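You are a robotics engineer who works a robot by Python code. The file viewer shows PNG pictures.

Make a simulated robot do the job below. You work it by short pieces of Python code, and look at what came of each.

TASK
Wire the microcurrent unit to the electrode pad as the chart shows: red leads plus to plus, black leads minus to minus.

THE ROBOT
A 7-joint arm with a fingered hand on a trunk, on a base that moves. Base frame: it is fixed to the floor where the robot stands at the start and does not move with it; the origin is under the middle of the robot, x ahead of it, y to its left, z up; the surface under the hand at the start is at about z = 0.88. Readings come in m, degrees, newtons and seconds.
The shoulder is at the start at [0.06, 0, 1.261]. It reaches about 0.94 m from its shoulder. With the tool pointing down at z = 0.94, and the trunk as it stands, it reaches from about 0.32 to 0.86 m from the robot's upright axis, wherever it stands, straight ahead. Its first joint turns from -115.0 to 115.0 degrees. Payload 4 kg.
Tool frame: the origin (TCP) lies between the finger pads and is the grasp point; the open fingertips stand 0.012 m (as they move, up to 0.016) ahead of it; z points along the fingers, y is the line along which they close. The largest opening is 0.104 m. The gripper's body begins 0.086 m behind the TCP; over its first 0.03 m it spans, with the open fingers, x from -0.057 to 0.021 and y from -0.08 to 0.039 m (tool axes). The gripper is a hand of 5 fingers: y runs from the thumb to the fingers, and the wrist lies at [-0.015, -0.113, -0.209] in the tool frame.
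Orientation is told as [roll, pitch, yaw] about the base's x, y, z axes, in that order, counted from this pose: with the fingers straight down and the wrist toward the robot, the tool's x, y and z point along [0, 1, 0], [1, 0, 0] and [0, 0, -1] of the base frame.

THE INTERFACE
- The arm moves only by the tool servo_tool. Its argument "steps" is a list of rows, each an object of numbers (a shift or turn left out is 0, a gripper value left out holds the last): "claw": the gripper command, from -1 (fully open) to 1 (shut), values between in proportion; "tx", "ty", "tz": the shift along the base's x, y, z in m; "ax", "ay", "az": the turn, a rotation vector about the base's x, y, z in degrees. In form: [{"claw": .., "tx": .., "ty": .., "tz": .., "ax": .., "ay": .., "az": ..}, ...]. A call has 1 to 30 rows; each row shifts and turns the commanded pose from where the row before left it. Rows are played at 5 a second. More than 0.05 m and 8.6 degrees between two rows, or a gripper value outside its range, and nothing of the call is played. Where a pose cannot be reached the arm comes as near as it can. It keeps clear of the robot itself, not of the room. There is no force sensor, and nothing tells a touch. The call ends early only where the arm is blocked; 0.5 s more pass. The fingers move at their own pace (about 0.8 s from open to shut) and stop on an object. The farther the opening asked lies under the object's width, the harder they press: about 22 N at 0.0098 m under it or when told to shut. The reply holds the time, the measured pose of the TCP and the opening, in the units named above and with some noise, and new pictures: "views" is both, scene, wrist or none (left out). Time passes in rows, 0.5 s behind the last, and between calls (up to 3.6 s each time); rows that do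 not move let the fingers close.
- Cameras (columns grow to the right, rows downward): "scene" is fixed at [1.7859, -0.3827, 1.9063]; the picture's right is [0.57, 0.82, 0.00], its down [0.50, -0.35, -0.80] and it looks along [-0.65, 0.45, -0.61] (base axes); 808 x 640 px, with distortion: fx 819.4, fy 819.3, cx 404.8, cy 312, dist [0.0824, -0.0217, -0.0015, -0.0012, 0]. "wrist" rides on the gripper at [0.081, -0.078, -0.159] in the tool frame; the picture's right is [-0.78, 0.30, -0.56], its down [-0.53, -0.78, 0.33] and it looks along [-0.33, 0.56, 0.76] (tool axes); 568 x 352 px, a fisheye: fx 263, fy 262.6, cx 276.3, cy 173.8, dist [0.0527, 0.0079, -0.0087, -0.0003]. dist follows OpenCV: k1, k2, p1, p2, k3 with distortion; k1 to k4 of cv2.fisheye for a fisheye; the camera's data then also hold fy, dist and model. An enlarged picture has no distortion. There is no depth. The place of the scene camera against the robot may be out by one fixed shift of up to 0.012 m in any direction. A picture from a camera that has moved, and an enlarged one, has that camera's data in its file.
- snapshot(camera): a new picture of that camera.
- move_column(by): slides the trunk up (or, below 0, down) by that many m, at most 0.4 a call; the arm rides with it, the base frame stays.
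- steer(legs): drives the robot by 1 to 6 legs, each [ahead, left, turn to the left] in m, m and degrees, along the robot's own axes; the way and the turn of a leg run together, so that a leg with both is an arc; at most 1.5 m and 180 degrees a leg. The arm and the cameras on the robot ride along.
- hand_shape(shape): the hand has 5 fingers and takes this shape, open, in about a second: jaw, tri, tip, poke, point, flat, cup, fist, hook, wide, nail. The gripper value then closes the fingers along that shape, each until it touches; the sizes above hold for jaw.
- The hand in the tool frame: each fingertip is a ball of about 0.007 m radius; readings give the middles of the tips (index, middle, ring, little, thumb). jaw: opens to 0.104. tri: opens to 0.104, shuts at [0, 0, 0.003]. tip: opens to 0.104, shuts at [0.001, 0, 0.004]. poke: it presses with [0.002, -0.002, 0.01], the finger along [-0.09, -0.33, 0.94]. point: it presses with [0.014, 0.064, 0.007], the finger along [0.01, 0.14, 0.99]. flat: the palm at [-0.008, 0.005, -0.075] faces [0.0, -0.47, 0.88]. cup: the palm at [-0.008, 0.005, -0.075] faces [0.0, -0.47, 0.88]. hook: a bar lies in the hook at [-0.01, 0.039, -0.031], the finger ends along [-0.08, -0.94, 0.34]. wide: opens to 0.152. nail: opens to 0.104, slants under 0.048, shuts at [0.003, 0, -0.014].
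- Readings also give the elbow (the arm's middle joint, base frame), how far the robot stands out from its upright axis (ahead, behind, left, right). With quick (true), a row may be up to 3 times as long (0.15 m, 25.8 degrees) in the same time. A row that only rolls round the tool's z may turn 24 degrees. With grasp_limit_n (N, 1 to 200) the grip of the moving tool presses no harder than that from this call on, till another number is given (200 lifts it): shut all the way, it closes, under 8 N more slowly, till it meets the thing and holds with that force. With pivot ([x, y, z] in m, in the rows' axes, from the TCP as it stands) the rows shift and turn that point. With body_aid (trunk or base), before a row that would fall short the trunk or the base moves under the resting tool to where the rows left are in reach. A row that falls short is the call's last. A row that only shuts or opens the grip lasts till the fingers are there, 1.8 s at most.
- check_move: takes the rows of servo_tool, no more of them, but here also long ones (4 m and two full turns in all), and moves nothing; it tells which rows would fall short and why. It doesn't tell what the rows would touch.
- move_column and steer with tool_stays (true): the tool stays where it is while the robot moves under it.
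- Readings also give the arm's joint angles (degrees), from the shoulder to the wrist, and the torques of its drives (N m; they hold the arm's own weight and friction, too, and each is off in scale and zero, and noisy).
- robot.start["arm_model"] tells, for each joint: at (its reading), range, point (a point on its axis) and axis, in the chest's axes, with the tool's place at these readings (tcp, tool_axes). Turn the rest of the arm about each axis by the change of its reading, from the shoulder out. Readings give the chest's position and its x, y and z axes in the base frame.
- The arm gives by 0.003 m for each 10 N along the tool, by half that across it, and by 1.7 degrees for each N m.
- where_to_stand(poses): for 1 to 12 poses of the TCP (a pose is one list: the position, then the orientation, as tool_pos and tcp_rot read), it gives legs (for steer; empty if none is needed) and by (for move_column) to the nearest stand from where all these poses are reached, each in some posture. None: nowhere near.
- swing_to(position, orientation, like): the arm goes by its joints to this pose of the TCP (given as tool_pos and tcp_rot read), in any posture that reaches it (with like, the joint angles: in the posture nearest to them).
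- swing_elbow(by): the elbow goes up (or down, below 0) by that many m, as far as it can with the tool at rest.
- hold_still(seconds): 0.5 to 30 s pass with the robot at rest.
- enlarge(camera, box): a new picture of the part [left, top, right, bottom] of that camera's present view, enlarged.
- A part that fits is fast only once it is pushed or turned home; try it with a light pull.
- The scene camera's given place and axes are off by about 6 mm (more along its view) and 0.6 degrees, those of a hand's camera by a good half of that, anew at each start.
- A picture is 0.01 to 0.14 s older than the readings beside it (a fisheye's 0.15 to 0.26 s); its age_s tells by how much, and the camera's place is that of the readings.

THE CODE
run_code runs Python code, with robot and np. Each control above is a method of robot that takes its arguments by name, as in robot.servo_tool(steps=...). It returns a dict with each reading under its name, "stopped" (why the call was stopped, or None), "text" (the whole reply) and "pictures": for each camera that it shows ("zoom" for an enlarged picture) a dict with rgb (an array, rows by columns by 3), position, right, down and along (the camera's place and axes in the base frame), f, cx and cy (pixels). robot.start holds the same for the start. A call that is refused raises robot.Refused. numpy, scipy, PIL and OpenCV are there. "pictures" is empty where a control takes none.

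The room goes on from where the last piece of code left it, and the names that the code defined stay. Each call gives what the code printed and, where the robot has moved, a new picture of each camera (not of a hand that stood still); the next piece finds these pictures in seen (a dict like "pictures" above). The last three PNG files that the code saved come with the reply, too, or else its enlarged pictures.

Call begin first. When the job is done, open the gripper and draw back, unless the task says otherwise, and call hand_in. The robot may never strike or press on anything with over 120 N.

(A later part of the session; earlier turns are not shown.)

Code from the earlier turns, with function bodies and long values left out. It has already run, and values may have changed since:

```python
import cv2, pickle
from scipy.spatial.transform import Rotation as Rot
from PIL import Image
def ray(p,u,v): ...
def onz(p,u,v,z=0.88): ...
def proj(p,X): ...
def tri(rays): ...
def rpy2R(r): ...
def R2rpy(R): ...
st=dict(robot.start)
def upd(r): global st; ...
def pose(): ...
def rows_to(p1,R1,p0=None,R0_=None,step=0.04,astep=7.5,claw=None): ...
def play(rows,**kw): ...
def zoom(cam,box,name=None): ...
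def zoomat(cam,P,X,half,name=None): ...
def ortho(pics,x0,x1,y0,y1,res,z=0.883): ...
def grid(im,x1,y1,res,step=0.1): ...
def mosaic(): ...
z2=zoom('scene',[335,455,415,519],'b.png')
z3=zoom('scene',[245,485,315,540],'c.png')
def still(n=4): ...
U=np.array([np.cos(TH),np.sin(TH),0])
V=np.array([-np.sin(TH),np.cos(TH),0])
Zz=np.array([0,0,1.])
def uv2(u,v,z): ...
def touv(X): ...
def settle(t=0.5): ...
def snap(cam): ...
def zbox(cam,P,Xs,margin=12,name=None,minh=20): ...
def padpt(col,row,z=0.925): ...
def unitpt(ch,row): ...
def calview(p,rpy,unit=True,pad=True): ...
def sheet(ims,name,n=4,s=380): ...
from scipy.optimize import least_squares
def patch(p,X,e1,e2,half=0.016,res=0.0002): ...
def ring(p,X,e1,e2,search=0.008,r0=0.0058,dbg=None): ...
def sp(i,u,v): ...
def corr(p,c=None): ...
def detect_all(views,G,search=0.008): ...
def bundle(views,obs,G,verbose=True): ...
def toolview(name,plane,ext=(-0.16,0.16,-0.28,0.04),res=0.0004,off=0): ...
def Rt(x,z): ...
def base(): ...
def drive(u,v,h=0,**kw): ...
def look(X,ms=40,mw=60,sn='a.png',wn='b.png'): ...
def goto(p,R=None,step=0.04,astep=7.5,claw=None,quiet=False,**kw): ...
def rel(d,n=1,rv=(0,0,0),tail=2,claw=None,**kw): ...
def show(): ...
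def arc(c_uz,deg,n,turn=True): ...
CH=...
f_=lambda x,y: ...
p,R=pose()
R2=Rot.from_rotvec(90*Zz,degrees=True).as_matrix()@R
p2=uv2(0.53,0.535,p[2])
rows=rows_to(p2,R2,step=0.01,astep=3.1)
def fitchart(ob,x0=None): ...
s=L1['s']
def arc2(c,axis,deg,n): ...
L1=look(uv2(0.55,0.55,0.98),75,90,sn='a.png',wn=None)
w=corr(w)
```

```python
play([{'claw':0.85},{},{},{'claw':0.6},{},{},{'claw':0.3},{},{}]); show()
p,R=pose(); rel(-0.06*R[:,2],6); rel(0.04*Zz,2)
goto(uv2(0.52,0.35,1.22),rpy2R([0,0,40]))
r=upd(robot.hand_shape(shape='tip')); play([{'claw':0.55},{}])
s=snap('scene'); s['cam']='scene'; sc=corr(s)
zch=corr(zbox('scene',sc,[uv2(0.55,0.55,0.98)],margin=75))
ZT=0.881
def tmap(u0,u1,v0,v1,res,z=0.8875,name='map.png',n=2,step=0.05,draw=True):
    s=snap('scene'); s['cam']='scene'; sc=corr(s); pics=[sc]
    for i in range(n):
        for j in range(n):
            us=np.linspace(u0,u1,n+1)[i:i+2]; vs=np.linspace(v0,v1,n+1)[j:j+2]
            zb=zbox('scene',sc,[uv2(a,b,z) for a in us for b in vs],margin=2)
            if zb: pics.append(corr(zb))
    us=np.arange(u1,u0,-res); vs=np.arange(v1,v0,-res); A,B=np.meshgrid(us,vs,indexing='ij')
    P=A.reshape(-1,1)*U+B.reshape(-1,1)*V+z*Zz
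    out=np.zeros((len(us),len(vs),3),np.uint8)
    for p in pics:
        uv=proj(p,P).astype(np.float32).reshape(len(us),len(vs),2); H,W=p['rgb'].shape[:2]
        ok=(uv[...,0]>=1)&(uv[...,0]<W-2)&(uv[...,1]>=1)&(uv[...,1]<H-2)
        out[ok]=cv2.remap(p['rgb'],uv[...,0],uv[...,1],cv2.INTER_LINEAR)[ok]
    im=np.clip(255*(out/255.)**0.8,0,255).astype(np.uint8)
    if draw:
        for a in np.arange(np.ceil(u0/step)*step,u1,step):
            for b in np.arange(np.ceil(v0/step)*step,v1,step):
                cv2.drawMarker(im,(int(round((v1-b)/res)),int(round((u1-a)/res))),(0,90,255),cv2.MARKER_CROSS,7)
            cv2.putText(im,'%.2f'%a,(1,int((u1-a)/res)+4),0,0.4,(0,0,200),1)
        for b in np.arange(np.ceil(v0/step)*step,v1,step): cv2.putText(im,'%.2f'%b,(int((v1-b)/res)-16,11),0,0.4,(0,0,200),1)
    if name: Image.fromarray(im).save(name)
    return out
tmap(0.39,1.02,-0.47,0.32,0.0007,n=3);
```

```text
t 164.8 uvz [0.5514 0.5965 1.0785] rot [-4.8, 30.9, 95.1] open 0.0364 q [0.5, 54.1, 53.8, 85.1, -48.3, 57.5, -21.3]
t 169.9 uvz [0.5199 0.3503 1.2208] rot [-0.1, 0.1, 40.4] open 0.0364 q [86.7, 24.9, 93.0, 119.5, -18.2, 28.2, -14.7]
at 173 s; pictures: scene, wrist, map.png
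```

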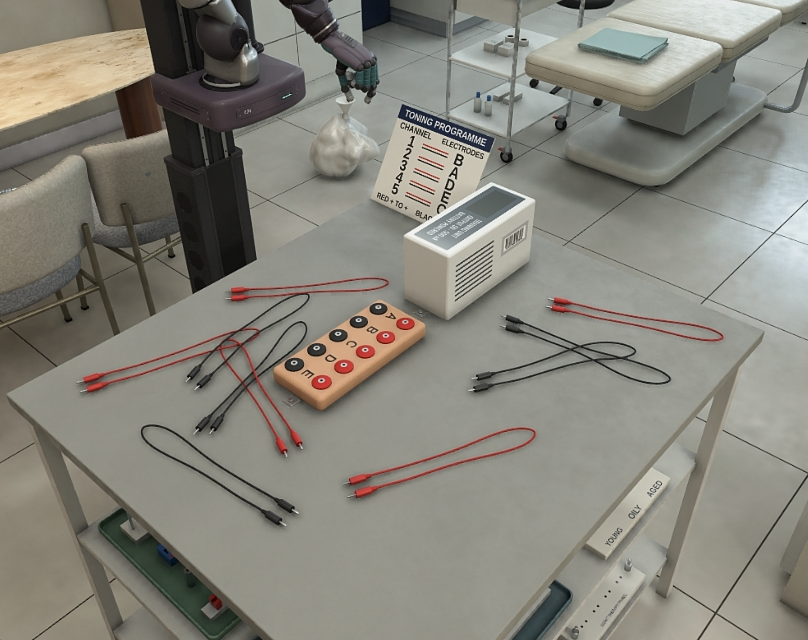

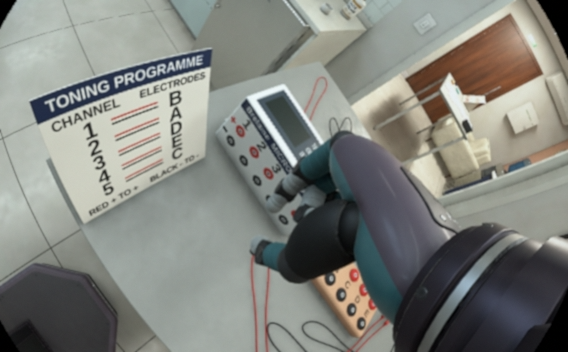

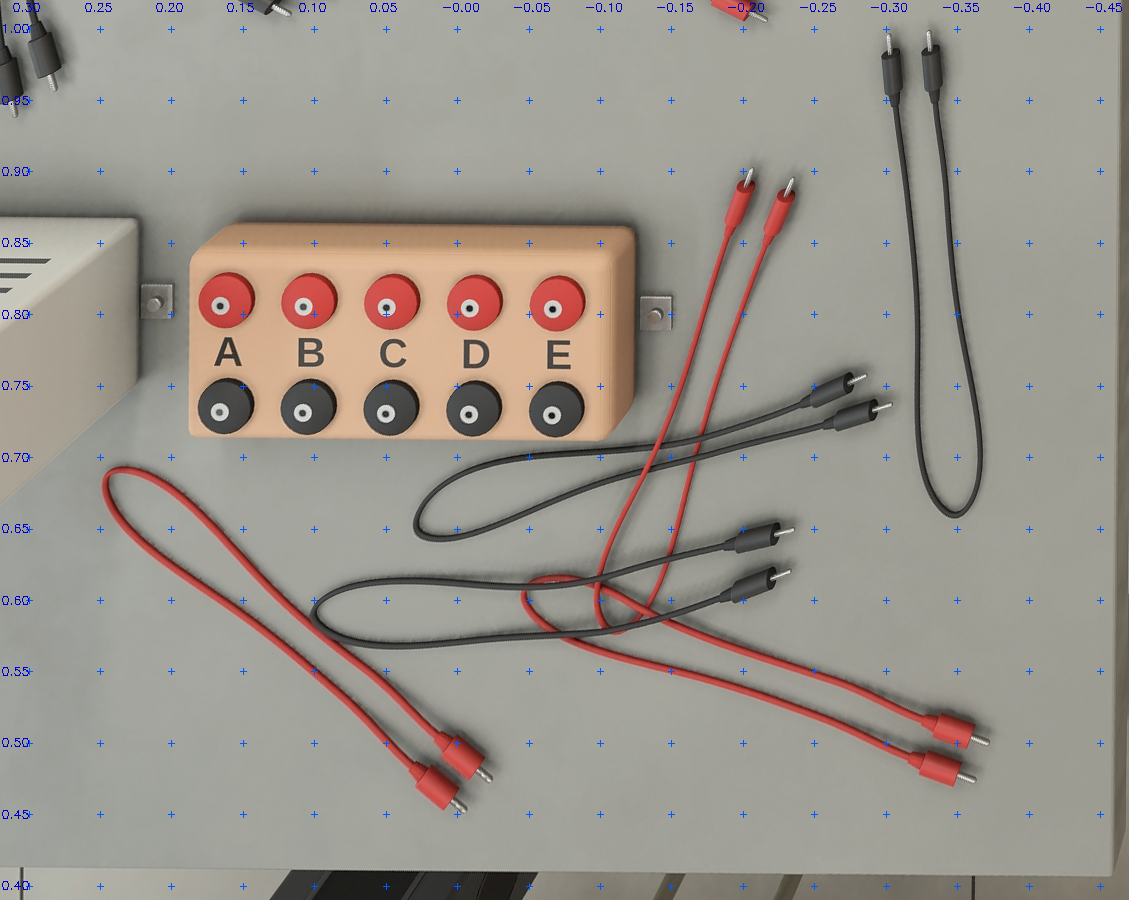

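```python
z2['cam']='scene'; z3['cam']='scene'; z2c=corr(z2); z3c_=corr(z3)
ZP=ZT+0.0065
pts=[onz(z2c,*q,ZP) for q in [(69,293),(153,267),(303,222),(365,201)]]
print([round(np.linalg.norm(pts[i+1]-pts[i])*1000,1) for i in range(3)])
# plug model: c = centre of barrel front face, d = unit vector toward pin tip
PR,PLEN,PINL,PINR=0.0065,0.026,0.015,0.0018
def model_pts(p,c,d,dims=None,parts='bfpr',smin=-1):
    R_,L_,l_,r_=dims or (PR,PLEN,PINL,PINR)
    w=p['position']-c; e1=np.cross(d,w); e1/=np.linalg.norm(e1); e2=np.cross(e1,d)   # e2 toward the camera
    front=(w@d)>0; out=[]
    if 'b' in parts:
        for s in np.linspace(-L_+0.003,-0.002,12):
            for sg in (1,-1): out.append((c+s*d+sg*R_*e1,d,sg*e1,'b',s))
    for part,s0,sgn,far in (('f',0,1,front),('r',-L_,-1,not front)):
        if part in parts:
            for t in np.radians([-62,-54,-46,-38,38,46,54,62]):
                n=np.sin(t)*e1+np.cos(t)*e2*(-1 if far else 1)
                out.append((c+s0*d+(R_-0.0002)*n,np.cross(d,n),sgn*d,part,s0))
    if 'p' in parts:
        for s in np.linspace(0.005,l_-0.003,7):
            for sg in (1,-1): out.append((c+s*d+sg*r_*e1,d,sg*e1,'p',s))
        ww=w/np.linalg.norm(w); dd=d-(d@ww)*ww; dd/=np.linalg.norm(dd)
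        for t in np.radians([-30,0,30]):
            n=np.cos(t)*dd+np.sin(t)*e1; out.append((c+(l_-r_)*d+r_*n,np.cross(ww,n),n,'t',l_))
    X=np.array([o[0] for o in out]); T=np.array([o[1] for o in out]); N=np.array([o[2] for o in out])
    uv=proj(p,X); t=proj(p,X+1e-4*T)-uv; n=np.stack([t[:,1],-t[:,0]],1); n/=np.linalg.norm(n,axis=1,keepdims=True)+1e-12
    n*=np.sign(((proj(p,X+1e-4*N)-uv)*n).sum(1))[:,None]
    return uv,n,np.array([o[3] for o in out]),np.array([o[4] for o in out])
def edges(p,uv,n,rng):
    if '_g' not in p: p['_g']=cv2.GaussianBlur(p['rgb'].astype(np.float32),(0,0),1.0)
    s=np.arange(-rng,rng+.01,0.5); xs=uv[:,0,None]+n[:,0,None]*s; ys=uv[:,1,None]+n[:,1,None]*s
    pr=cv2.remap(p['_g'],xs.astype(np.float32),ys.astype(np.float32),cv2.INTER_LINEAR,borderMode=cv2.BORDER_REPLICATE)
    g=np.linalg.norm(np.gradient(pr,axis=1),axis=2)*2*np.exp(-0.5*(s/(rng*1.0))**2)
    k=g.argmax(1); off=[]
    for i,kk in enumerate(k):
        a,b=max(0,kk-3),min(len(s),kk+4); w_=np.clip(g[i,a:b]-0.6*g[i,kk],0,None)+1e-9; off.append((w_*s[a:b]).sum()/w_.sum())
    return np.array(off),g.max(1)
def draw(p,c,d,dims=None,tgt=None):
    im=p['rgb'].copy(); uv,n,k,s=model_pts(p,c,d,dims)
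    for q in uv: cv2.circle(im,(int(round(q[0]*16)),int(round(q[1]*16))),20,(0,255,0),-1,cv2.LINE_AA,4)
    return im
def fit_free(p,c,d):
    az=np.arctan2(d[1],d[0]); x=np.array([c[0],c[1],az,PR,PLEN,PINL,PINR])
    def M(x): return model_pts(p,np.array([x[0],x[1],ZP]),np.array([np.cos(x[2]),np.sin(x[2]),0]),tuple(x[3:]))
    for rng in (10,7,5,4):
        uv,n,k,s=M(x); off,g=edges(p,uv,n,rng); tg=uv+n*off[:,None]
        f=least_squares(lambda x:((M(x)[0]-tg)*n).sum(1),x,loss='cauchy',x_scale=[1e-3,1e-3,0.02,1e-3,1e-3,1e-3,1e-3]); x=f.x
    print(x[3:]*1000,np.median(abs(f.fun))); return draw(p,np.array([x[0],x[1],ZP]),np.array([np.cos(x[2]),np.sin(x[2]),0]),tuple(x[3:]))
def un(v): v=np.array(v,float); return v/np.linalg.norm(v)
a=fit_free(z2c,pts[1],un(pts[0]-pts[2]))
q=[onz(z3c_,*q,ZP) for q in [(620,335),(545,290),(400,200)]]
b=fit_free(z3c_,q[1],un(q[0]-q[2]))
Image.fromarray(np.hstack([a[150:450,40:440],b[110:410,300:700]])).resize((1200,450),Image.LANCZOS).save('a.png')
```

```text
[np.float64(14.2), np.float64(25.4), np.float64(10.8)]
[ 5.902  25.7936 13.0936  0.4906] 0.20072012653611124
[ 5.9464 25.4257 12.8959  0.852 ] 0.5963806066227816
at 173 s; pictures: a.png
```

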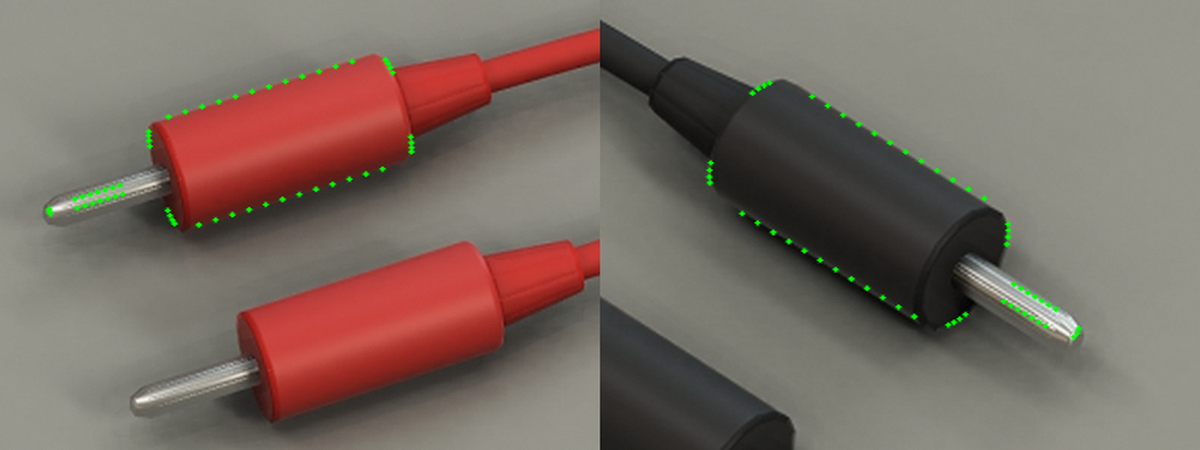

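```python
PR,PLEN,PINL,PINR=0.006,0.026,0.014,0.0016; ZP=ZT+0.006
AM=robot.start['arm_model']; AT=np.radians(AM['at']); APT=np.array(AM['point']); AAX=np.array([un(a) for a in AM['axis']]); QR=np.array(AM['range'])
ATCP=np.array(AM['tcp']); ATA=np.array(AM['tool_axes']).T
def rodr(a,t):
    K=np.array([[0,-a[2],a[1]],[a[2],0,-a[0]],[-a[1],a[0],0]]); return np.eye(3)+np.sin(t)*K+(1-np.cos(t))*K@K
def fk(q,chest=None):
    if chest is None: chest=(np.array(st['chest position']),np.array(st['chest axes']).T)
    t,R=chest[0].copy(),chest[1].copy(); P=[];A=[]
    for i in range(7):
        P.append(R@APT[i]+t); A.append(R@AAX[i]); Q=rodr(AAX[i],np.radians(q[i])-AT[i]); t=t+R@(APT[i]-Q@APT[i]); R=R@Q
    return R@ATCP+t,R@ATA,np.array(P),np.array(A)
def chest_at(u,v,h=0,z=None):
    if z is None: z=st['chest position'][2]
    return uv2(u,v,z),Rot.from_euler('z',h+13.5,degrees=True).as_matrix()
def ik(p,R,q0,chest=None,it=60):
    q=np.array(q0,float); mid=QR.mean(1); span=(QR[:,1]-QR[:,0])/2
    for k in range(it):
        x,Rx,P,A=fk(q,chest); e=np.concatenate([p-x,0.3*Rot.from_matrix(R@Rx.T).as_rotvec()])
        J=np.vstack([np.cross(A,x-P).T,0.3*A.T]); Jp=J.T@np.linalg.inv(J@J.T+1e-4*np.eye(6))
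        g=-((q-mid)/span)**5*0.3
        up=np.cross(A[:3],P[3]-P[:3])[:,2]; g[:3]+=0.3*up
        dq=Jp@e+(np.eye(7)-Jp@J)@g*(k<it-15)
        dq=np.degrees(dq); dq*=min(1,15/np.abs(dq).max()); q=np.clip(q+dq,QR[:,0],QR[:,1])
    x,Rx,P,A=fk(q,chest)
    return q,np.linalg.norm(p-x)+0.3*np.linalg.norm(Rot.from_matrix(R@Rx.T).as_rotvec()),P
def sols(p,R,chest=None):
    out=[]
    for q0 in ([0,40,0,90,0,40,0],[0,40,0,90,140,-40,-140],[0,40,0,90,-140,-40,140],[0,40,0,90,0,-40,0],[0,40,0,90,0,60,140],[0,40,0,90,0,60,-140],[0,40,0,90,100,-60,0],[0,40,0,90,-100,-60,0]):
        q,e,P=ik(p,R,q0,chest)
        if e<0.002 and not any(np.abs(q-o[0]).max()<25 for o in out): out.append((q,np.minimum(q-QR[:,0],QR[:,1]-q).min(),P[3][2]))
    return out
x,Rx,P,A=fk(st['joint angles']); print(x-st['tool_pos'],R2rpy(Rx),st['tcp_rot'])
def azd(az): return uv2(np.cos(np.radians(az)),np.sin(np.radians(az)),0)
LEAN=35
def Rplug(d,up,a=None):
    a=np.radians(LEAN if a is None else a); d=un(d); up=un(up-(up@d)*d)
    x=np.cos(a)*d+np.sin(a)*up; z=np.sin(a)*d-np.cos(a)*up
    return np.stack([x,np.cross(z,x),z],1)
def Rpick(az,a=None): return Rplug(azd(az),Zz,a)
def Rpad(f=0,a=None): return Rplug(-Zz,azd(f),a)
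def Runit(b=20,a=None): return Rplug(U,np.cos(np.radians(b))*Zz-np.sin(np.radians(b))*V,a)
def fit_table(views,c,az,rngs=(0.003,0.002,0.0012,0.0008,0.0006)):
    x=np.array([c[0],c[1],az])
    def M(p,x): return model_pts(p,np.array([x[0],x[1],ZP]),azd(x[2]),parts='bfr')
    for rng in rngs:
        T=[]
        for p in views:
            k=p['f']/((np.array([x[0],x[1],ZP])-p['position'])@p['along'])
            uv,n,_,s=M(p,x); off,g=edges(p,uv,n,max(2,rng*k)); T.append((p,uv+n*off[:,None],n,k,np.clip(g/8,0,1)))
        f=least_squares(lambda x:np.concatenate([((M(p,x)[0]-tg)*n).sum(1)/k/0.0002*w for p,tg,n,k,w in T]),x,loss='cauchy',x_scale=[1e-3,1e-3,1]); x=f.x
    return np.array([x[0],x[1],ZP]),x[2],np.median(abs(f.fun))*0.2
def zplug(cam,X,half=0.04):
    s=snap(cam); s['cam']=cam; sc=corr(s); m=half*sc['f']/np.linalg.norm(X-sc['position'])
    return corr(zbox(cam,sc,[X],margin=m,minh=10))
def find_plug(u,v,az,cam='scene',name='a.png'):
    """u,v: middle of the barrel"""
    X=uv2(u,v,ZP); z=zplug(cam,X); best=None
    for dl in (0,0.003,-0.003):
        for dt in (0,0.004,-0.004):
            c,a,e=fit_table([z],X+(0.013+dt)*azd(az)+dl*azd(az+90),az)
            uv,n,k,s=model_pts(z,c,azd(a),parts='bfr'); off,g=edges(z,uv,n,2); sc_=np.minimum(g,12).mean()
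            if best is None or sc_>best[0]: best=(sc_,c,a,e)
    _,c,a,e=best
    print(cam,'plug mid',touv(c-0.013*azd(a)),'az',round(a,1),'err mm',round(e,2),'score',round(float(best[0]),1))
    im=draw(z,c,azd(a))
    if name: Image.fromarray(cv2.resize(im,None,fx=0.6,fy=0.6,interpolation=cv2.INTER_AREA)).save(name)
    return c,a
c,az=find_plug(0.490,-0.003,-128)
for v in (0.0,0.1,0.2):
    print(v,[(np.round(q),round(m),round(e,2)) for q,m,e in sols(c,Rpick(az),chest_at(0.08,v))])
```

```text
[ 0.     -0.0003 -0.0011] [-0.2036 -0.0493 40.4373] [-0.2, 0.1, 40.4]
scene plug mid [ 0.4903 -0.0033  0.887 ] az -129.1 err mm 0.13 score 9.9
0.0 [(array([  10.,   77.,   19.,   75.,  -15.,   81., -116.]), 34, np.float64(1.34)), (array([ -30.,   86.,  -45.,   75., -135.,  -92.,   24.]), 23, np.float64(1.28)), (array([ 28.,  89.,  49.,  75., 136., -91.,  82.]), 24, np.float64(1.27))]
0.1 [(array([  21.,   77.,   18.,   73.,  -23.,   83., -123.]), 32, np.float64(1.34)), (array([ -21.,   90.,  -52.,   73., -136.,  -92.,   14.]), 23, np.float64(1.26)), (array([ 35.,  86.,  43.,  73., 134., -92.,  70.]), 23, np.float64(1.29))]
0.2 [(array([  30.,   80.,   18.,   67.,  -30.,   87., -131.]), 28, np.float64(1.33)), (array([ -11.,   96.,  -59.,   67., -135.,  -93.,    6.]), 22, np.float64(1.23)), (array([ 40.,  85.,  37.,  67., 132., -95.,  58.]), 20, np.float64(1.29))]
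at 173 s; pictures: a.png
```

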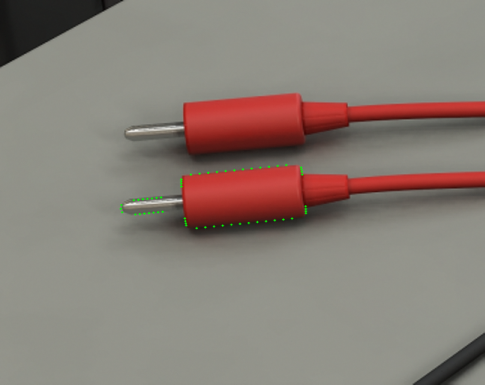

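```python
drive(0.085,0.0,0)
GP=np.array([0,0,0.0035])      # pinch point in the tool frame
def tcp_for(X,R): return X-R@GP
def swing(p,R,like=None):
    kw={} if like is None else dict(like=[float(a) for a in like])
    r=upd(robot.swing_to(position=[float(a) for a in p],orientation=[float(a) for a in R2rpy(R)],**kw)); settle(); show(); return r
R=Rpick(az); X=c-0.013*azd(az)
ss=sols(tcp_for(X,R),R); print([(np.round(q),round(m),round(e,2)) for q,m,e in ss])
swing(tcp_for(X+0.16*Zz,R),R,like=ss[0][0])
play([{'claw':0.53},{}],grasp_limit_n=200)
goto(tcp_for(X+0.03*Zz,R),R,step=0.025); settle(); show(); print(st['fingertips'])
cw_,azw=find_plug(*touv(X)[:2],az,cam='wrist',name='b.png')
L=look(X+0.02*Zz,40,60,wn=None)
```

```text
base [0.08  0.003 0.2  ] out [0.514, 0.276, 0.276, 0.276]
[(array([   9.,   77.,   19.,   73.,  -14.,   82., -116.]), 33, np.float64(1.34)), (array([ -30.,   86.,  -44.,   73., -135.,  -92.,   26.]), 23, np.float64(1.29)), (array([ 27.,  89.,  50.,  73., 136., -92.,  82.]), 23, np.float64(1.27))]
t 179.7 uvz [ 0.492  -0.0015  1.0499] rot [35.2, -0.2, 154.3] open 0.0245 q [19.7, 59.3, 34.8, 83.8, -17.4, 94.3, -108.0]
t 182.3 uvz [ 0.4893 -0.0026  0.9189] rot [34.9, 0.4, 154.3] open 0.026 q [16.5, 75.0, 29.6, 77.8, -22.7, 83.9, -109.3]
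t 182.8 uvz [ 0.4901 -0.0032  0.9201] rot [34.9, 0.3, 154.3] open 0.026 q [16.5, 75.0, 29.6, 77.7, -22.7, 84.0, -109.3]
[[-0.0001, 0.0189, 0.0047], [-0.0092, -0.004, -0.0487], [-0.0246, -0.0075, -0.0554], [-0.0359, -0.0075, -0.0607], [-0.0003, -0.0204, 0.0039]]
wrist plug mid [ 0.4901 -0.0032  0.887 ] az -129.8 err mm 0.07 score 8.5
at 183 s; pictures: scene, wrist, b.png, a.png
```

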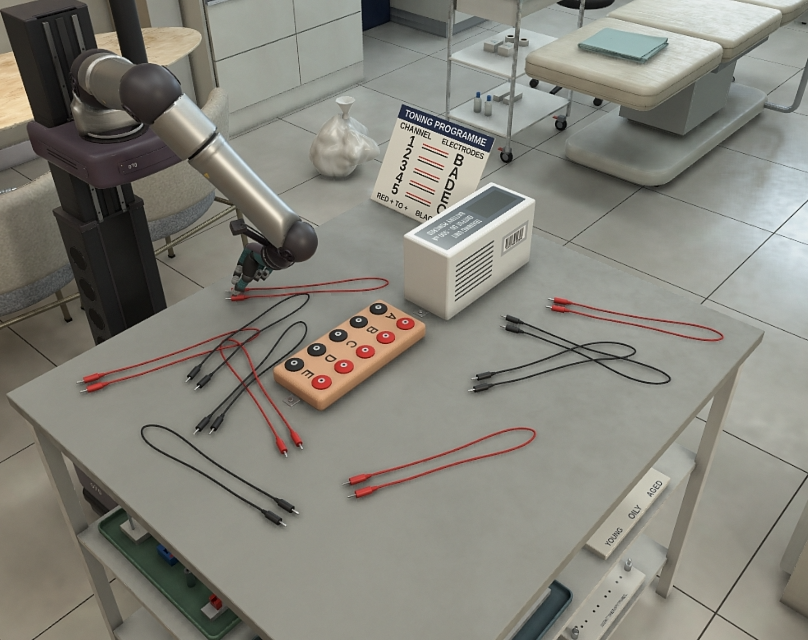

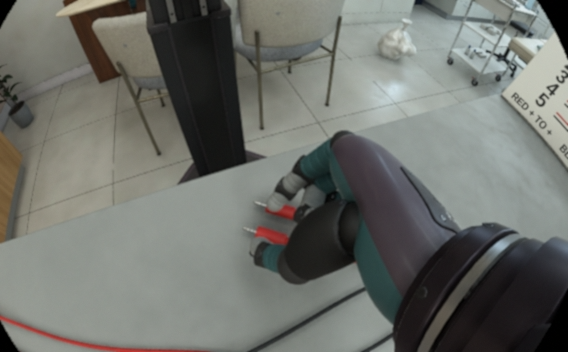

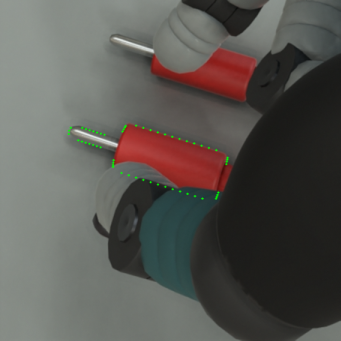

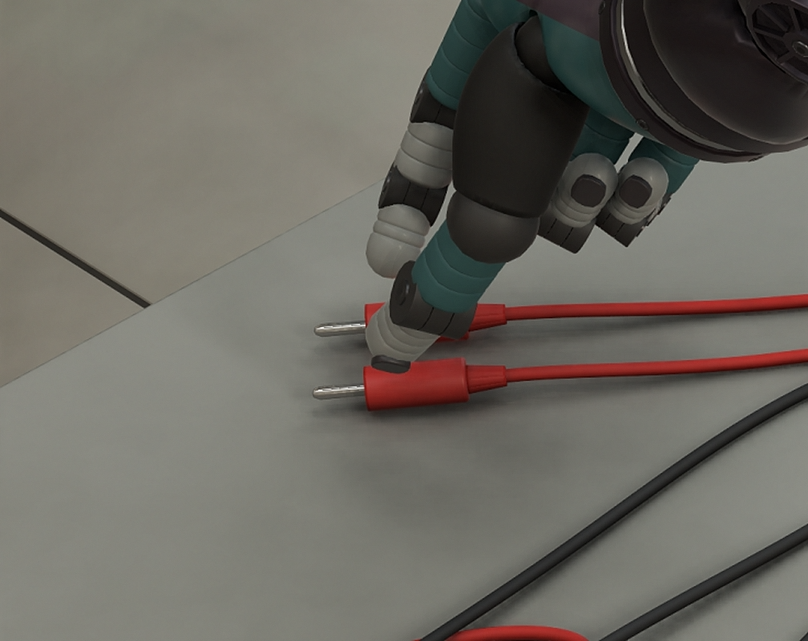

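```python
play([{'claw':0.63},{},{}]); print(st['opening'],st['fingertips'])
R=Rpick(azw); X=cw_-0.014*azd(azw)
Xo=X-0.002*R[:,1]
goto(tcp_for(Xo+0.018*Zz,R),R); goto(tcp_for(Xo+0.018*Zz,R),R)
goto(tcp_for(Xo+0.005*Zz,R),R,step=0.005)
def tipsW():
    p,R=pose(); f=np.array(st['fingertips']); return p+f@R.T
for i in range(6):
    rel(-0.001*Zz,1,tail=3); T=tipsW(); print(touv(st['tool_pos']),st['tcp_rot'],'tip z',T[0,2].round(4),T[4,2].round(4),st['joint torques'])
L=look(X,25,40)
```

```text
0.0177 [[-0.0003, 0.0159, 0.0043], [-0.0092, -0.004, -0.0487], [-0.0246, -0.0068, -0.0556], [-0.037, -0.0078, -0.062], [0.0006, -0.0185, 0.003]]
t 185.0 uvz [ 0.4942 -0.0005  0.9081] rot [34.9, -0.4, 153.8] open 0.0179 q [16.0, 77.2, 29.4, 75.2, -22.6, 84.5, -109.7]
t 186.0 uvz [ 0.4944 -0.0029  0.9069] rot [34.9, 0.3, 153.8] open 0.0179 q [16.0, 77.1, 29.2, 75.3, -22.8, 84.2, -109.5]
t 187.3 uvz [ 0.4936 -0.0027  0.8943] rot [34.9, 0.3, 153.9] open 0.0179 q [15.6, 78.7, 28.8, 74.3, -23.1, 83.4, -109.7]
[ 0.4938 -0.0031  0.8938] [34.9, 0.3, 153.9] tip z 0.89 0.8918 [-0.35, -21.04, 2.83, -1.89, 0.39, 1.31, 0.0]
[ 0.4934 -0.0016  0.8943] [34.9, 0.3, 153.9] tip z 0.8905 0.8923 [-0.25, -21.12, 2.84, -1.93, 0.39, 1.33, -0.03]
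[ 0.4941 -0.0016  0.8923] [34.9, 0.3, 153.9] tip z 0.8885 0.89 [-0.33, -20.35, 2.66, -1.92, 0.31, 1.21, -0.04]
[ 0.4934 -0.0024  0.8914] [34.9, 0.3, 153.9] tip z 0.891 0.8901 [-0.37, -21.16, 2.79, -1.54, 0.44, 1.2, -0.03]
[ 0.4935 -0.0018  0.8916] [34.9, 0.3, 153.9] tip z 0.8879 0.8904 [0.12, -19.54, 2.18, -1.66, -0.03, 0.38, -0.13]
[ 0.4935 -0.0018  0.8916] [34.9, 0.3, 153.9] tip z 0.8879 0.8904 [-0.16, -18.51, 1.93, -1.68, -0.11, -0.07, -0.14]
at 193 s; pictures: scene, wrist, a.png, b.png
```

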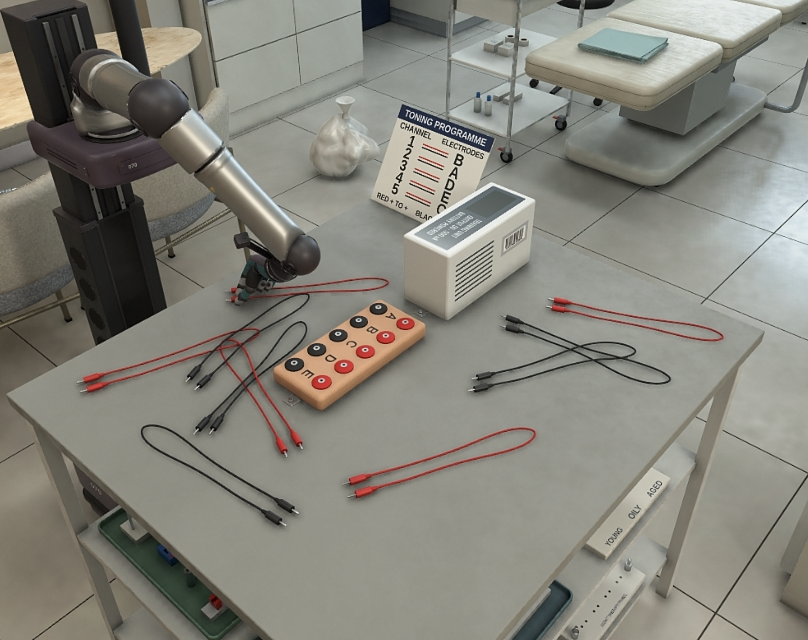

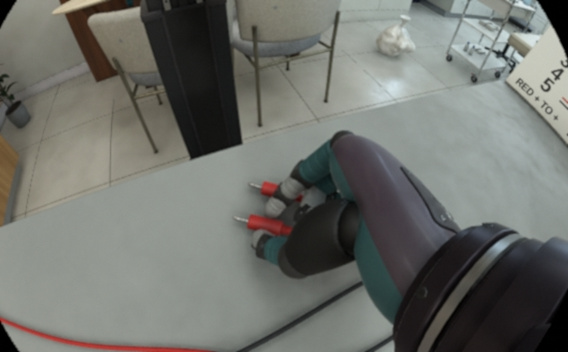

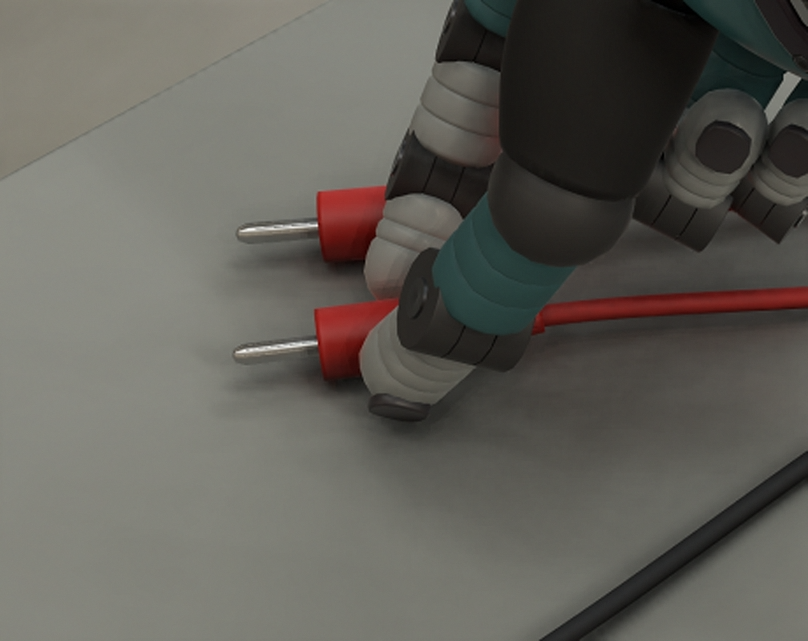

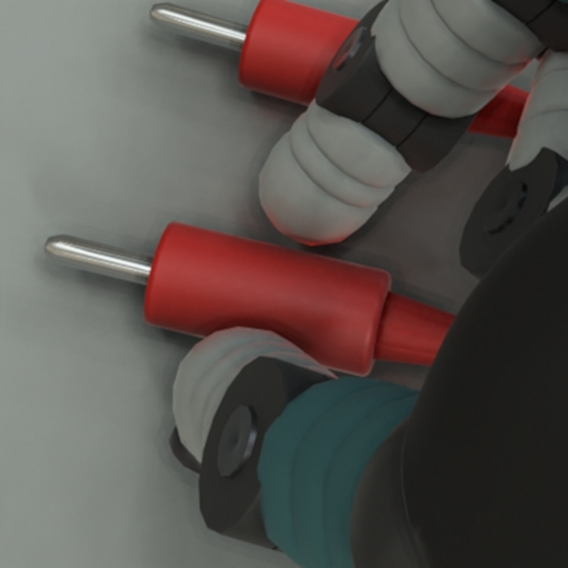

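```python
rel(0.0012*Zz,1,tail=2); print(st['joint torques'])
play([{'claw':1.0},{},{}]); show(); print(st['fingertips'],st['joint torques'])
L=look(X,25,40,sn=None,wn='a.png')
rel(0.024*Zz,4); settle(); show(); print(st['fingertips'],st['joint torques'])
p,R=pose(); L=look(p,25,40,sn='b.png',wn='c.png')
```

```text
[0.18, -19.8, 2.08, -1.53, 0.02, 0.38, -0.08]
t 195.3 uvz [ 0.493  -0.0022  0.8917] rot [34.9, 0.2, 153.8] open 0.009 q [15.5, 79.1, 28.7, 74.0, -23.2, 83.3, -109.7]
[[0.001, 0.0079, 0.0038], [-0.0074, -0.0033, -0.057], [-0.0252, -0.006, -0.0637], [-0.0362, -0.0072, -0.0694], [0.0009, -0.0102, 0.0025]] [-0.25, -19.41, 2.31, -1.89, 0.06, 0.19, -0.12]
t 197.6 uvz [ 0.4927 -0.0017  0.9144] rot [34.9, 0.3, 153.8] open 0.0003 q [16.1, 75.9, 29.4, 76.4, -22.4, 84.3, -109.3]
[[0.0024, 0.0027, 0.0039], [-0.0096, -0.0022, -0.0575], [-0.0255, -0.0056, -0.0639], [-0.0356, -0.0069, -0.0695], [-0.0026, -0.004, 0.0016]] [-0.36, -21.08, 2.84, -1.92, 0.43, 1.31, 0.0]
at 198 s; pictures: scene, wrist, a.png, b.png, c.png
```

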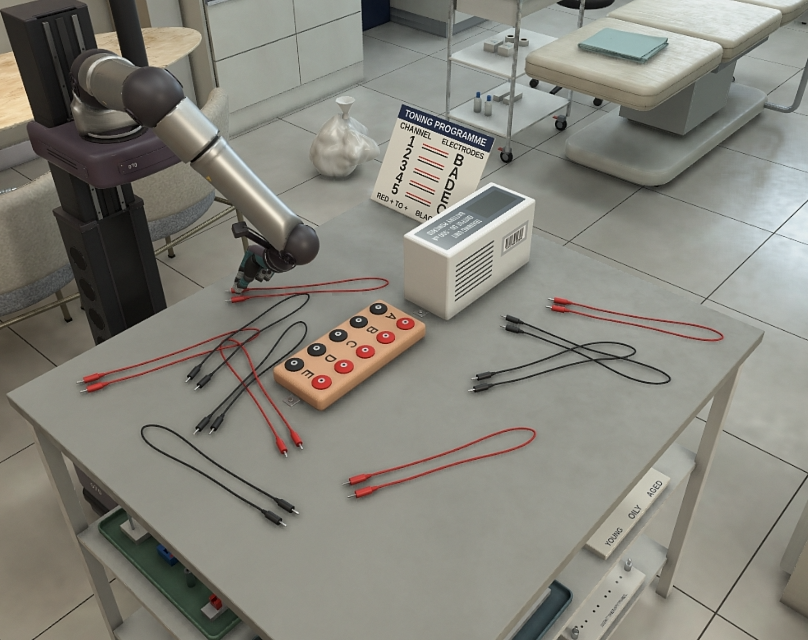

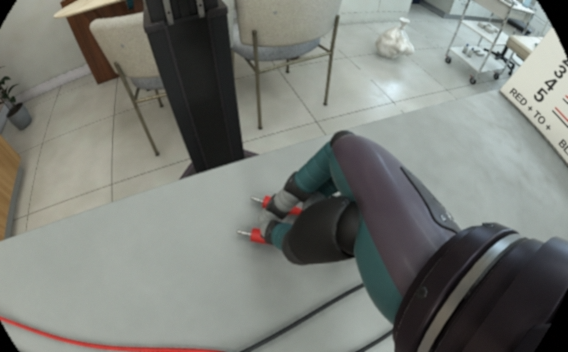

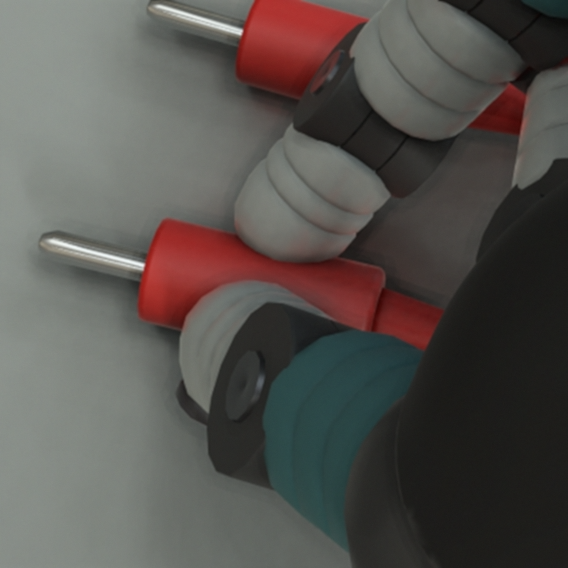

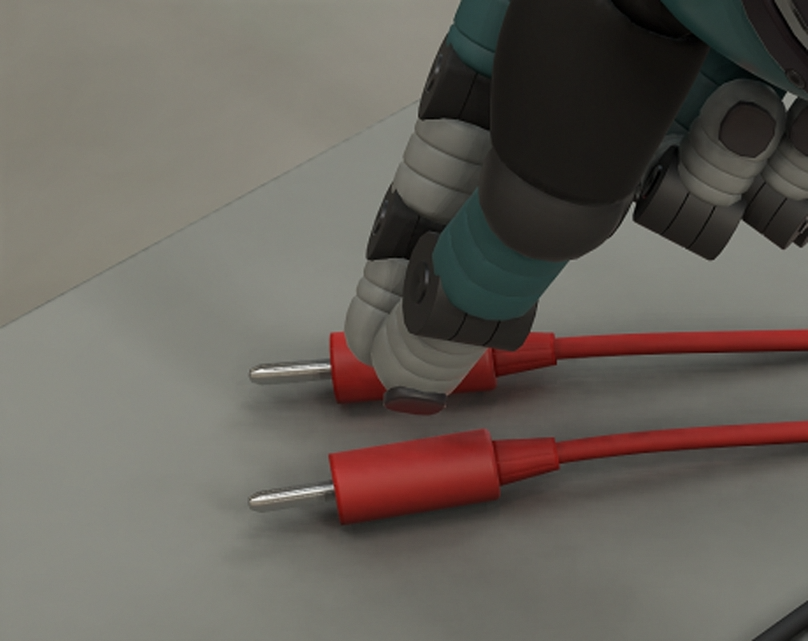

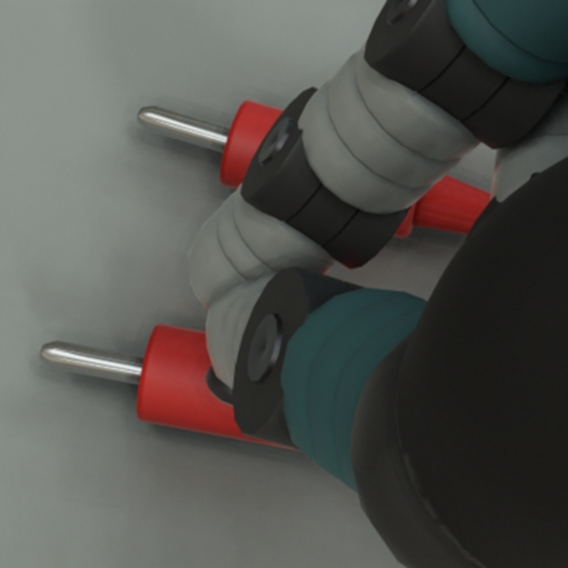

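```python
play([{'claw':0.63},{},{}])
cw_,azw=find_plug(*touv(X)[:2],az,cam='scene',name=None)
R=Rpick(azw); X=cw_-0.013*azd(azw); Xo=X-0.001*R[:,1]
goto(tcp_for(Xo+0.02*Zz,R),R); 
goto(tcp_for(Xo+0.005*Zz,R),R,step=0.005); print(st['joint torques'])
rel(-0.006*Zz,3,tail=3); show(); print(st['joint torques'],tipsW()[[0,4],2])
play([{'claw':1.0},{},{}],grasp_limit_n=5); show(); print(st['fingertips'],st['joint torques'])
L=look(X,25,40,sn=None,wn='a.png')
for i in range(3):
    rel(0.008*Zz,1); print(st['opening'],st['fingertips'][0],st['fingertips'][4])
p,R=pose(); L=look(p,25,40,sn='b.png',wn='c.png')
```

```text
scene plug mid [ 0.4938 -0.0058  0.887 ] az -123.6 err mm 0.07 score 9.5
t 199.9 uvz [ 0.4957 -0.0047  0.9107] rot [35.4, -0.6, 159.6] open 0.0195 q [14.2, 76.9, 29.0, 75.2, -25.2, 86.1, -112.3]
t 201.4 uvz [ 0.4968 -0.0048  0.8945] rot [34.8, 0.0, 160.2] open 0.0195 q [13.8, 78.6, 28.5, 74.4, -26.0, 84.3, -112.8]
[-0.37, -20.92, 2.93, -2.05, 0.35, 1.36, -0.04]
t 203.2 uvz [ 0.4968 -0.0037  0.892 ] rot [35.0, 0.3, 160.0] open 0.0192 q [13.4, 79.0, 28.3, 74.0, -26.1, 84.3, -112.4]
[-0.46, -17.3, 1.75, -1.69, -0.11, -1.0, -0.21] [0.8888 0.8903]
t 204.5 uvz [ 0.4953 -0.0019  0.8915] rot [35.2, 0.2, 160.1] open 0.0001 q [13.4, 79.0, 28.4, 74.0, -26.0, 84.3, -112.4]
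[[0.0014, 0.0086, 0.0044], [-0.0078, -0.0036, -0.0503], [-0.0244, -0.0066, -0.058], [-0.0365, -0.0081, -0.0637], [0.002, -0.012, 0.0028]] [0.57, -18.9, 0.87, -2.21, -1.08, -1.3, -0.26]
0.0056 [0.001, 0.0102, 0.0036] [-0.0003, -0.0108, 0.0029]
0.0056 [0.001, 0.0102, 0.0036] [-0.0003, -0.0108, 0.0029]
0.0056 [0.001, 0.0102, 0.0036] [-0.0003, -0.0108, 0.0029]
at 207 s; pictures: scene, wrist, a.png, b.png, c.png
```

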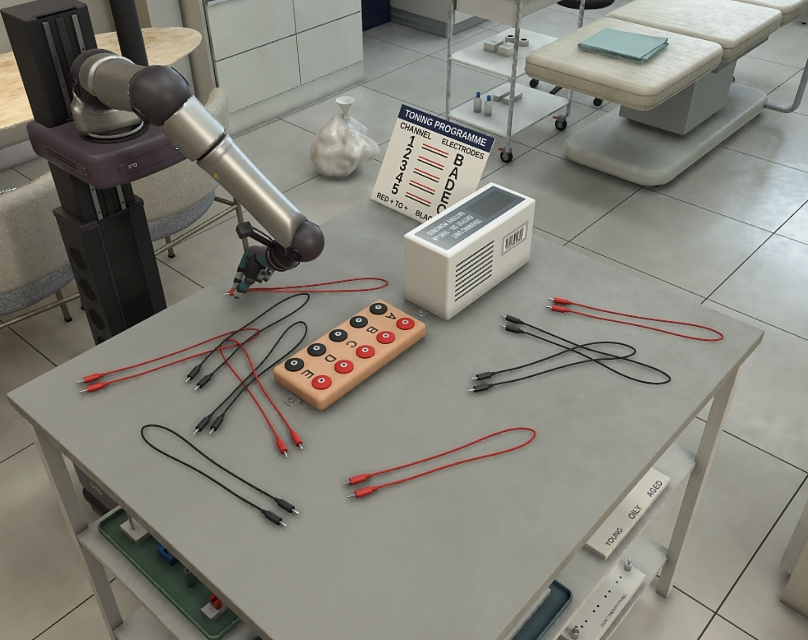

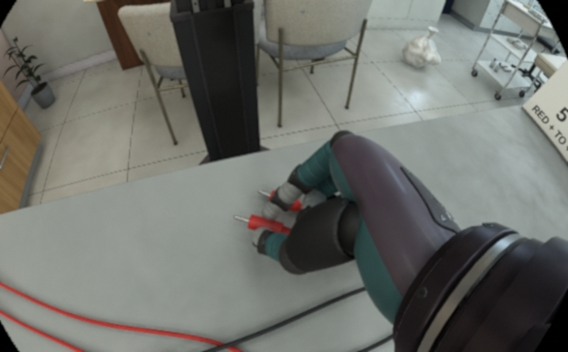

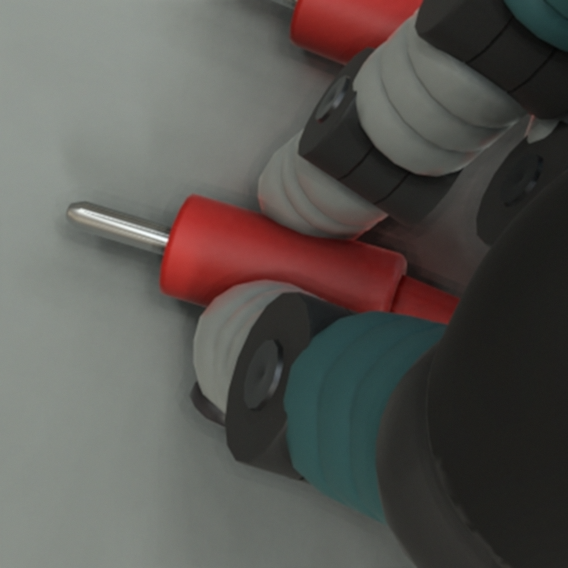

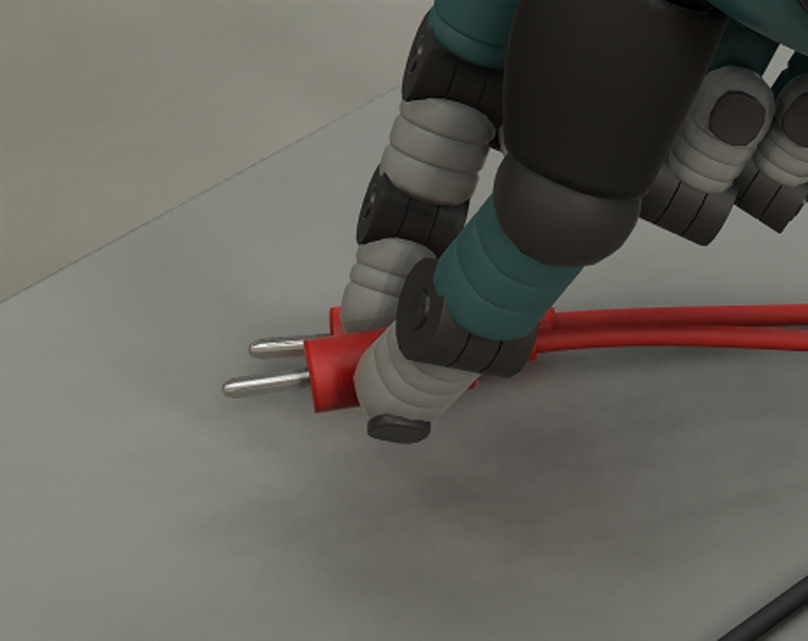

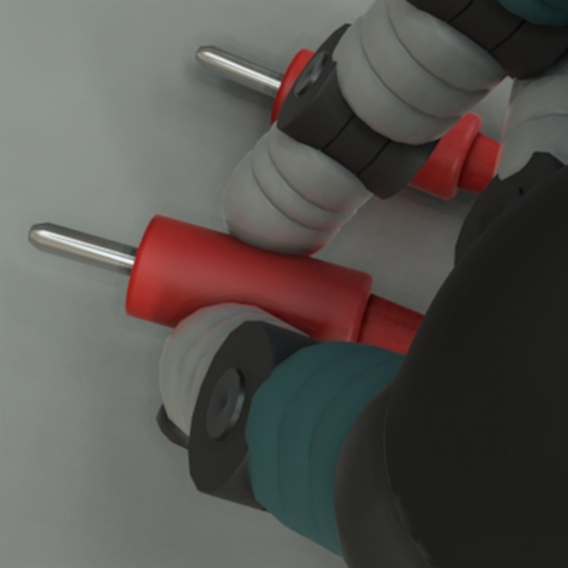

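```python
def circ_fit(p,pts):
    ds=np.array([ray(p,*q)[1] for q in pts]); 
    f=least_squares(lambda x:np.arccos(np.clip(ds@un(x[:3]),-1,1))-x[3],np.r_[ds.mean(0),0.02]); return (p['position'],un(f.x[:3])),f.x[3]
p,R=pose()
def tt(X): return (X-p)@R*1000
s,w=L['s'],L['w']
for n,a,b in [('pin tip',(222,389),(28,235)),('front',(311,377),(141,266))]:
    X_,e=tri([ray(s,*a),ray(w,*b)]); print(n,tt(X_),np.array(e)*1000,touv(X_))
r1,a1=circ_fit(s,[(342,305),(346,285),(343,322),(349,268)]); 
r2,a2=circ_fit(w,[(224,210),(228,190),(232,231),(250,246),(275,253),(305,251)]); print('index r',a2*0.195, 'ray pts',[tt(r2[0]+r2[1]*t) for t in (0.195,0.2,0.205,0.21)])
def fit_hand(views,c,d,prior=None,rngs=(0.002,0.0012,0.0008,0.0006,0.0005),mask=None):
    e1=un(np.cross(d,[0.3,0.5,0.81])); e2=np.cross(d,e1); c0=c.copy(); d0=d.copy()
    def CD(x): return c0+x[:3],un(d0+x[3]*e1+x[4]*e2)
    x=np.zeros(5)
    for rng in rngs:
        T=[]
        for p in views:
            k=p['f']/((c0-p['position'])@p['along'])
            uv,n,kk,s=model_pts(p,*CD(x),parts='bfr'); off,g=edges(p,uv,n,max(2,rng*k))
            w=np.clip(g/8,0,1)
            if mask is not None: w=w*mask(p,uv,n,off,k,kk,s)
            T.append((p,uv+n*off[:,None],n,k,w))
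        def res(x):
            o=[((model_pts(p,*CD(x),parts='bfr')[0]-tg)*n).sum(1)/k/0.0001*w for p,tg,n,k,w in T]
            if prior is not None: o.append(prior(*CD(x)))
            return np.concatenate(o)
        f=least_squares(res,x,loss='cauchy',x_scale=[1e-3,1e-3,1e-3,0.03,0.03]); x=f.x
    return (*CD(x),T)
def inside_mask(col):
    def m(p,uv,n,off,k,kk,s):
        q=uv+n*(off-0.0007*k)[:,None]; q2=uv+n*(off+0.0007*k)[:,None]
        f=lambda q:cv2.remap(p['_g'],q[:,:1].astype(np.float32),q[:,1:].astype(np.float32),cv2.INTER_LINEAR,borderMode=cv2.BORDER_REPLICATE)[:,0]
        a,b=f(q),f(q2)
        if col=='r': return ((a[:,0]>1.6*a[:,1])&(b[:,0]<1.4*b[:,1])).astype(float)
        return ((a.mean(1)<b.mean(1)-6)&(a.mean(1)<85)).astype(float)
    return m
Xt,_=tri([ray(s,222,389),ray(w,28,235)]); Xf,_=tri([ray(s,311,377),ray(w,141,266)])
c,d,T=fit_hand([s,w],Xf,un(Xt-Xf),mask=inside_mask('r'))
print('front',tt(c),'dir',d@R,'lean',np.degrees(np.arctan2((d@R)[2],(d@R)[0])),'mid',tt(c-0.013*d))
sheet([draw(s,c,d)[200:520,180:600],draw(w,c,d)[130:450,0:420]],'a.png',n=2,s=560)
settle(5); print(st['opening'],st['fingertips'])
```

```text
pin tip [21.6367 -1.9948 21.6558] [0.0666 0.0666] [ 0.481  -0.0315  0.9075]
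front [ 9.9578 -1.654  14.1042] [0.3062 0.3062] [ 0.4883 -0.0197  0.907 ]
index r 0.0059114646130712 ray pts [array([ 5.9117,  4.4149, -5.6893]), array([ 3.9912,  6.5523, -1.5974]), array([2.0708, 8.6897, 2.4945]), array([ 0.1503, 10.8271,  6.5863])]
front [ 9.8712 -1.2786 14.2937] dir [0.8135 0.003  0.5816] lean 35.563945386754824 mid [-0.7038 -1.318   6.7328]
0.0011 [[0.0008, 0.0105, 0.005], [-0.0089, -0.0034, -0.0538], [-0.0255, -0.0056, -0.0604], [-0.0376, -0.0065, -0.0671], [0.001, -0.0106, 0.0026]]
at 212 s; pictures: scene, wrist, a.png
```

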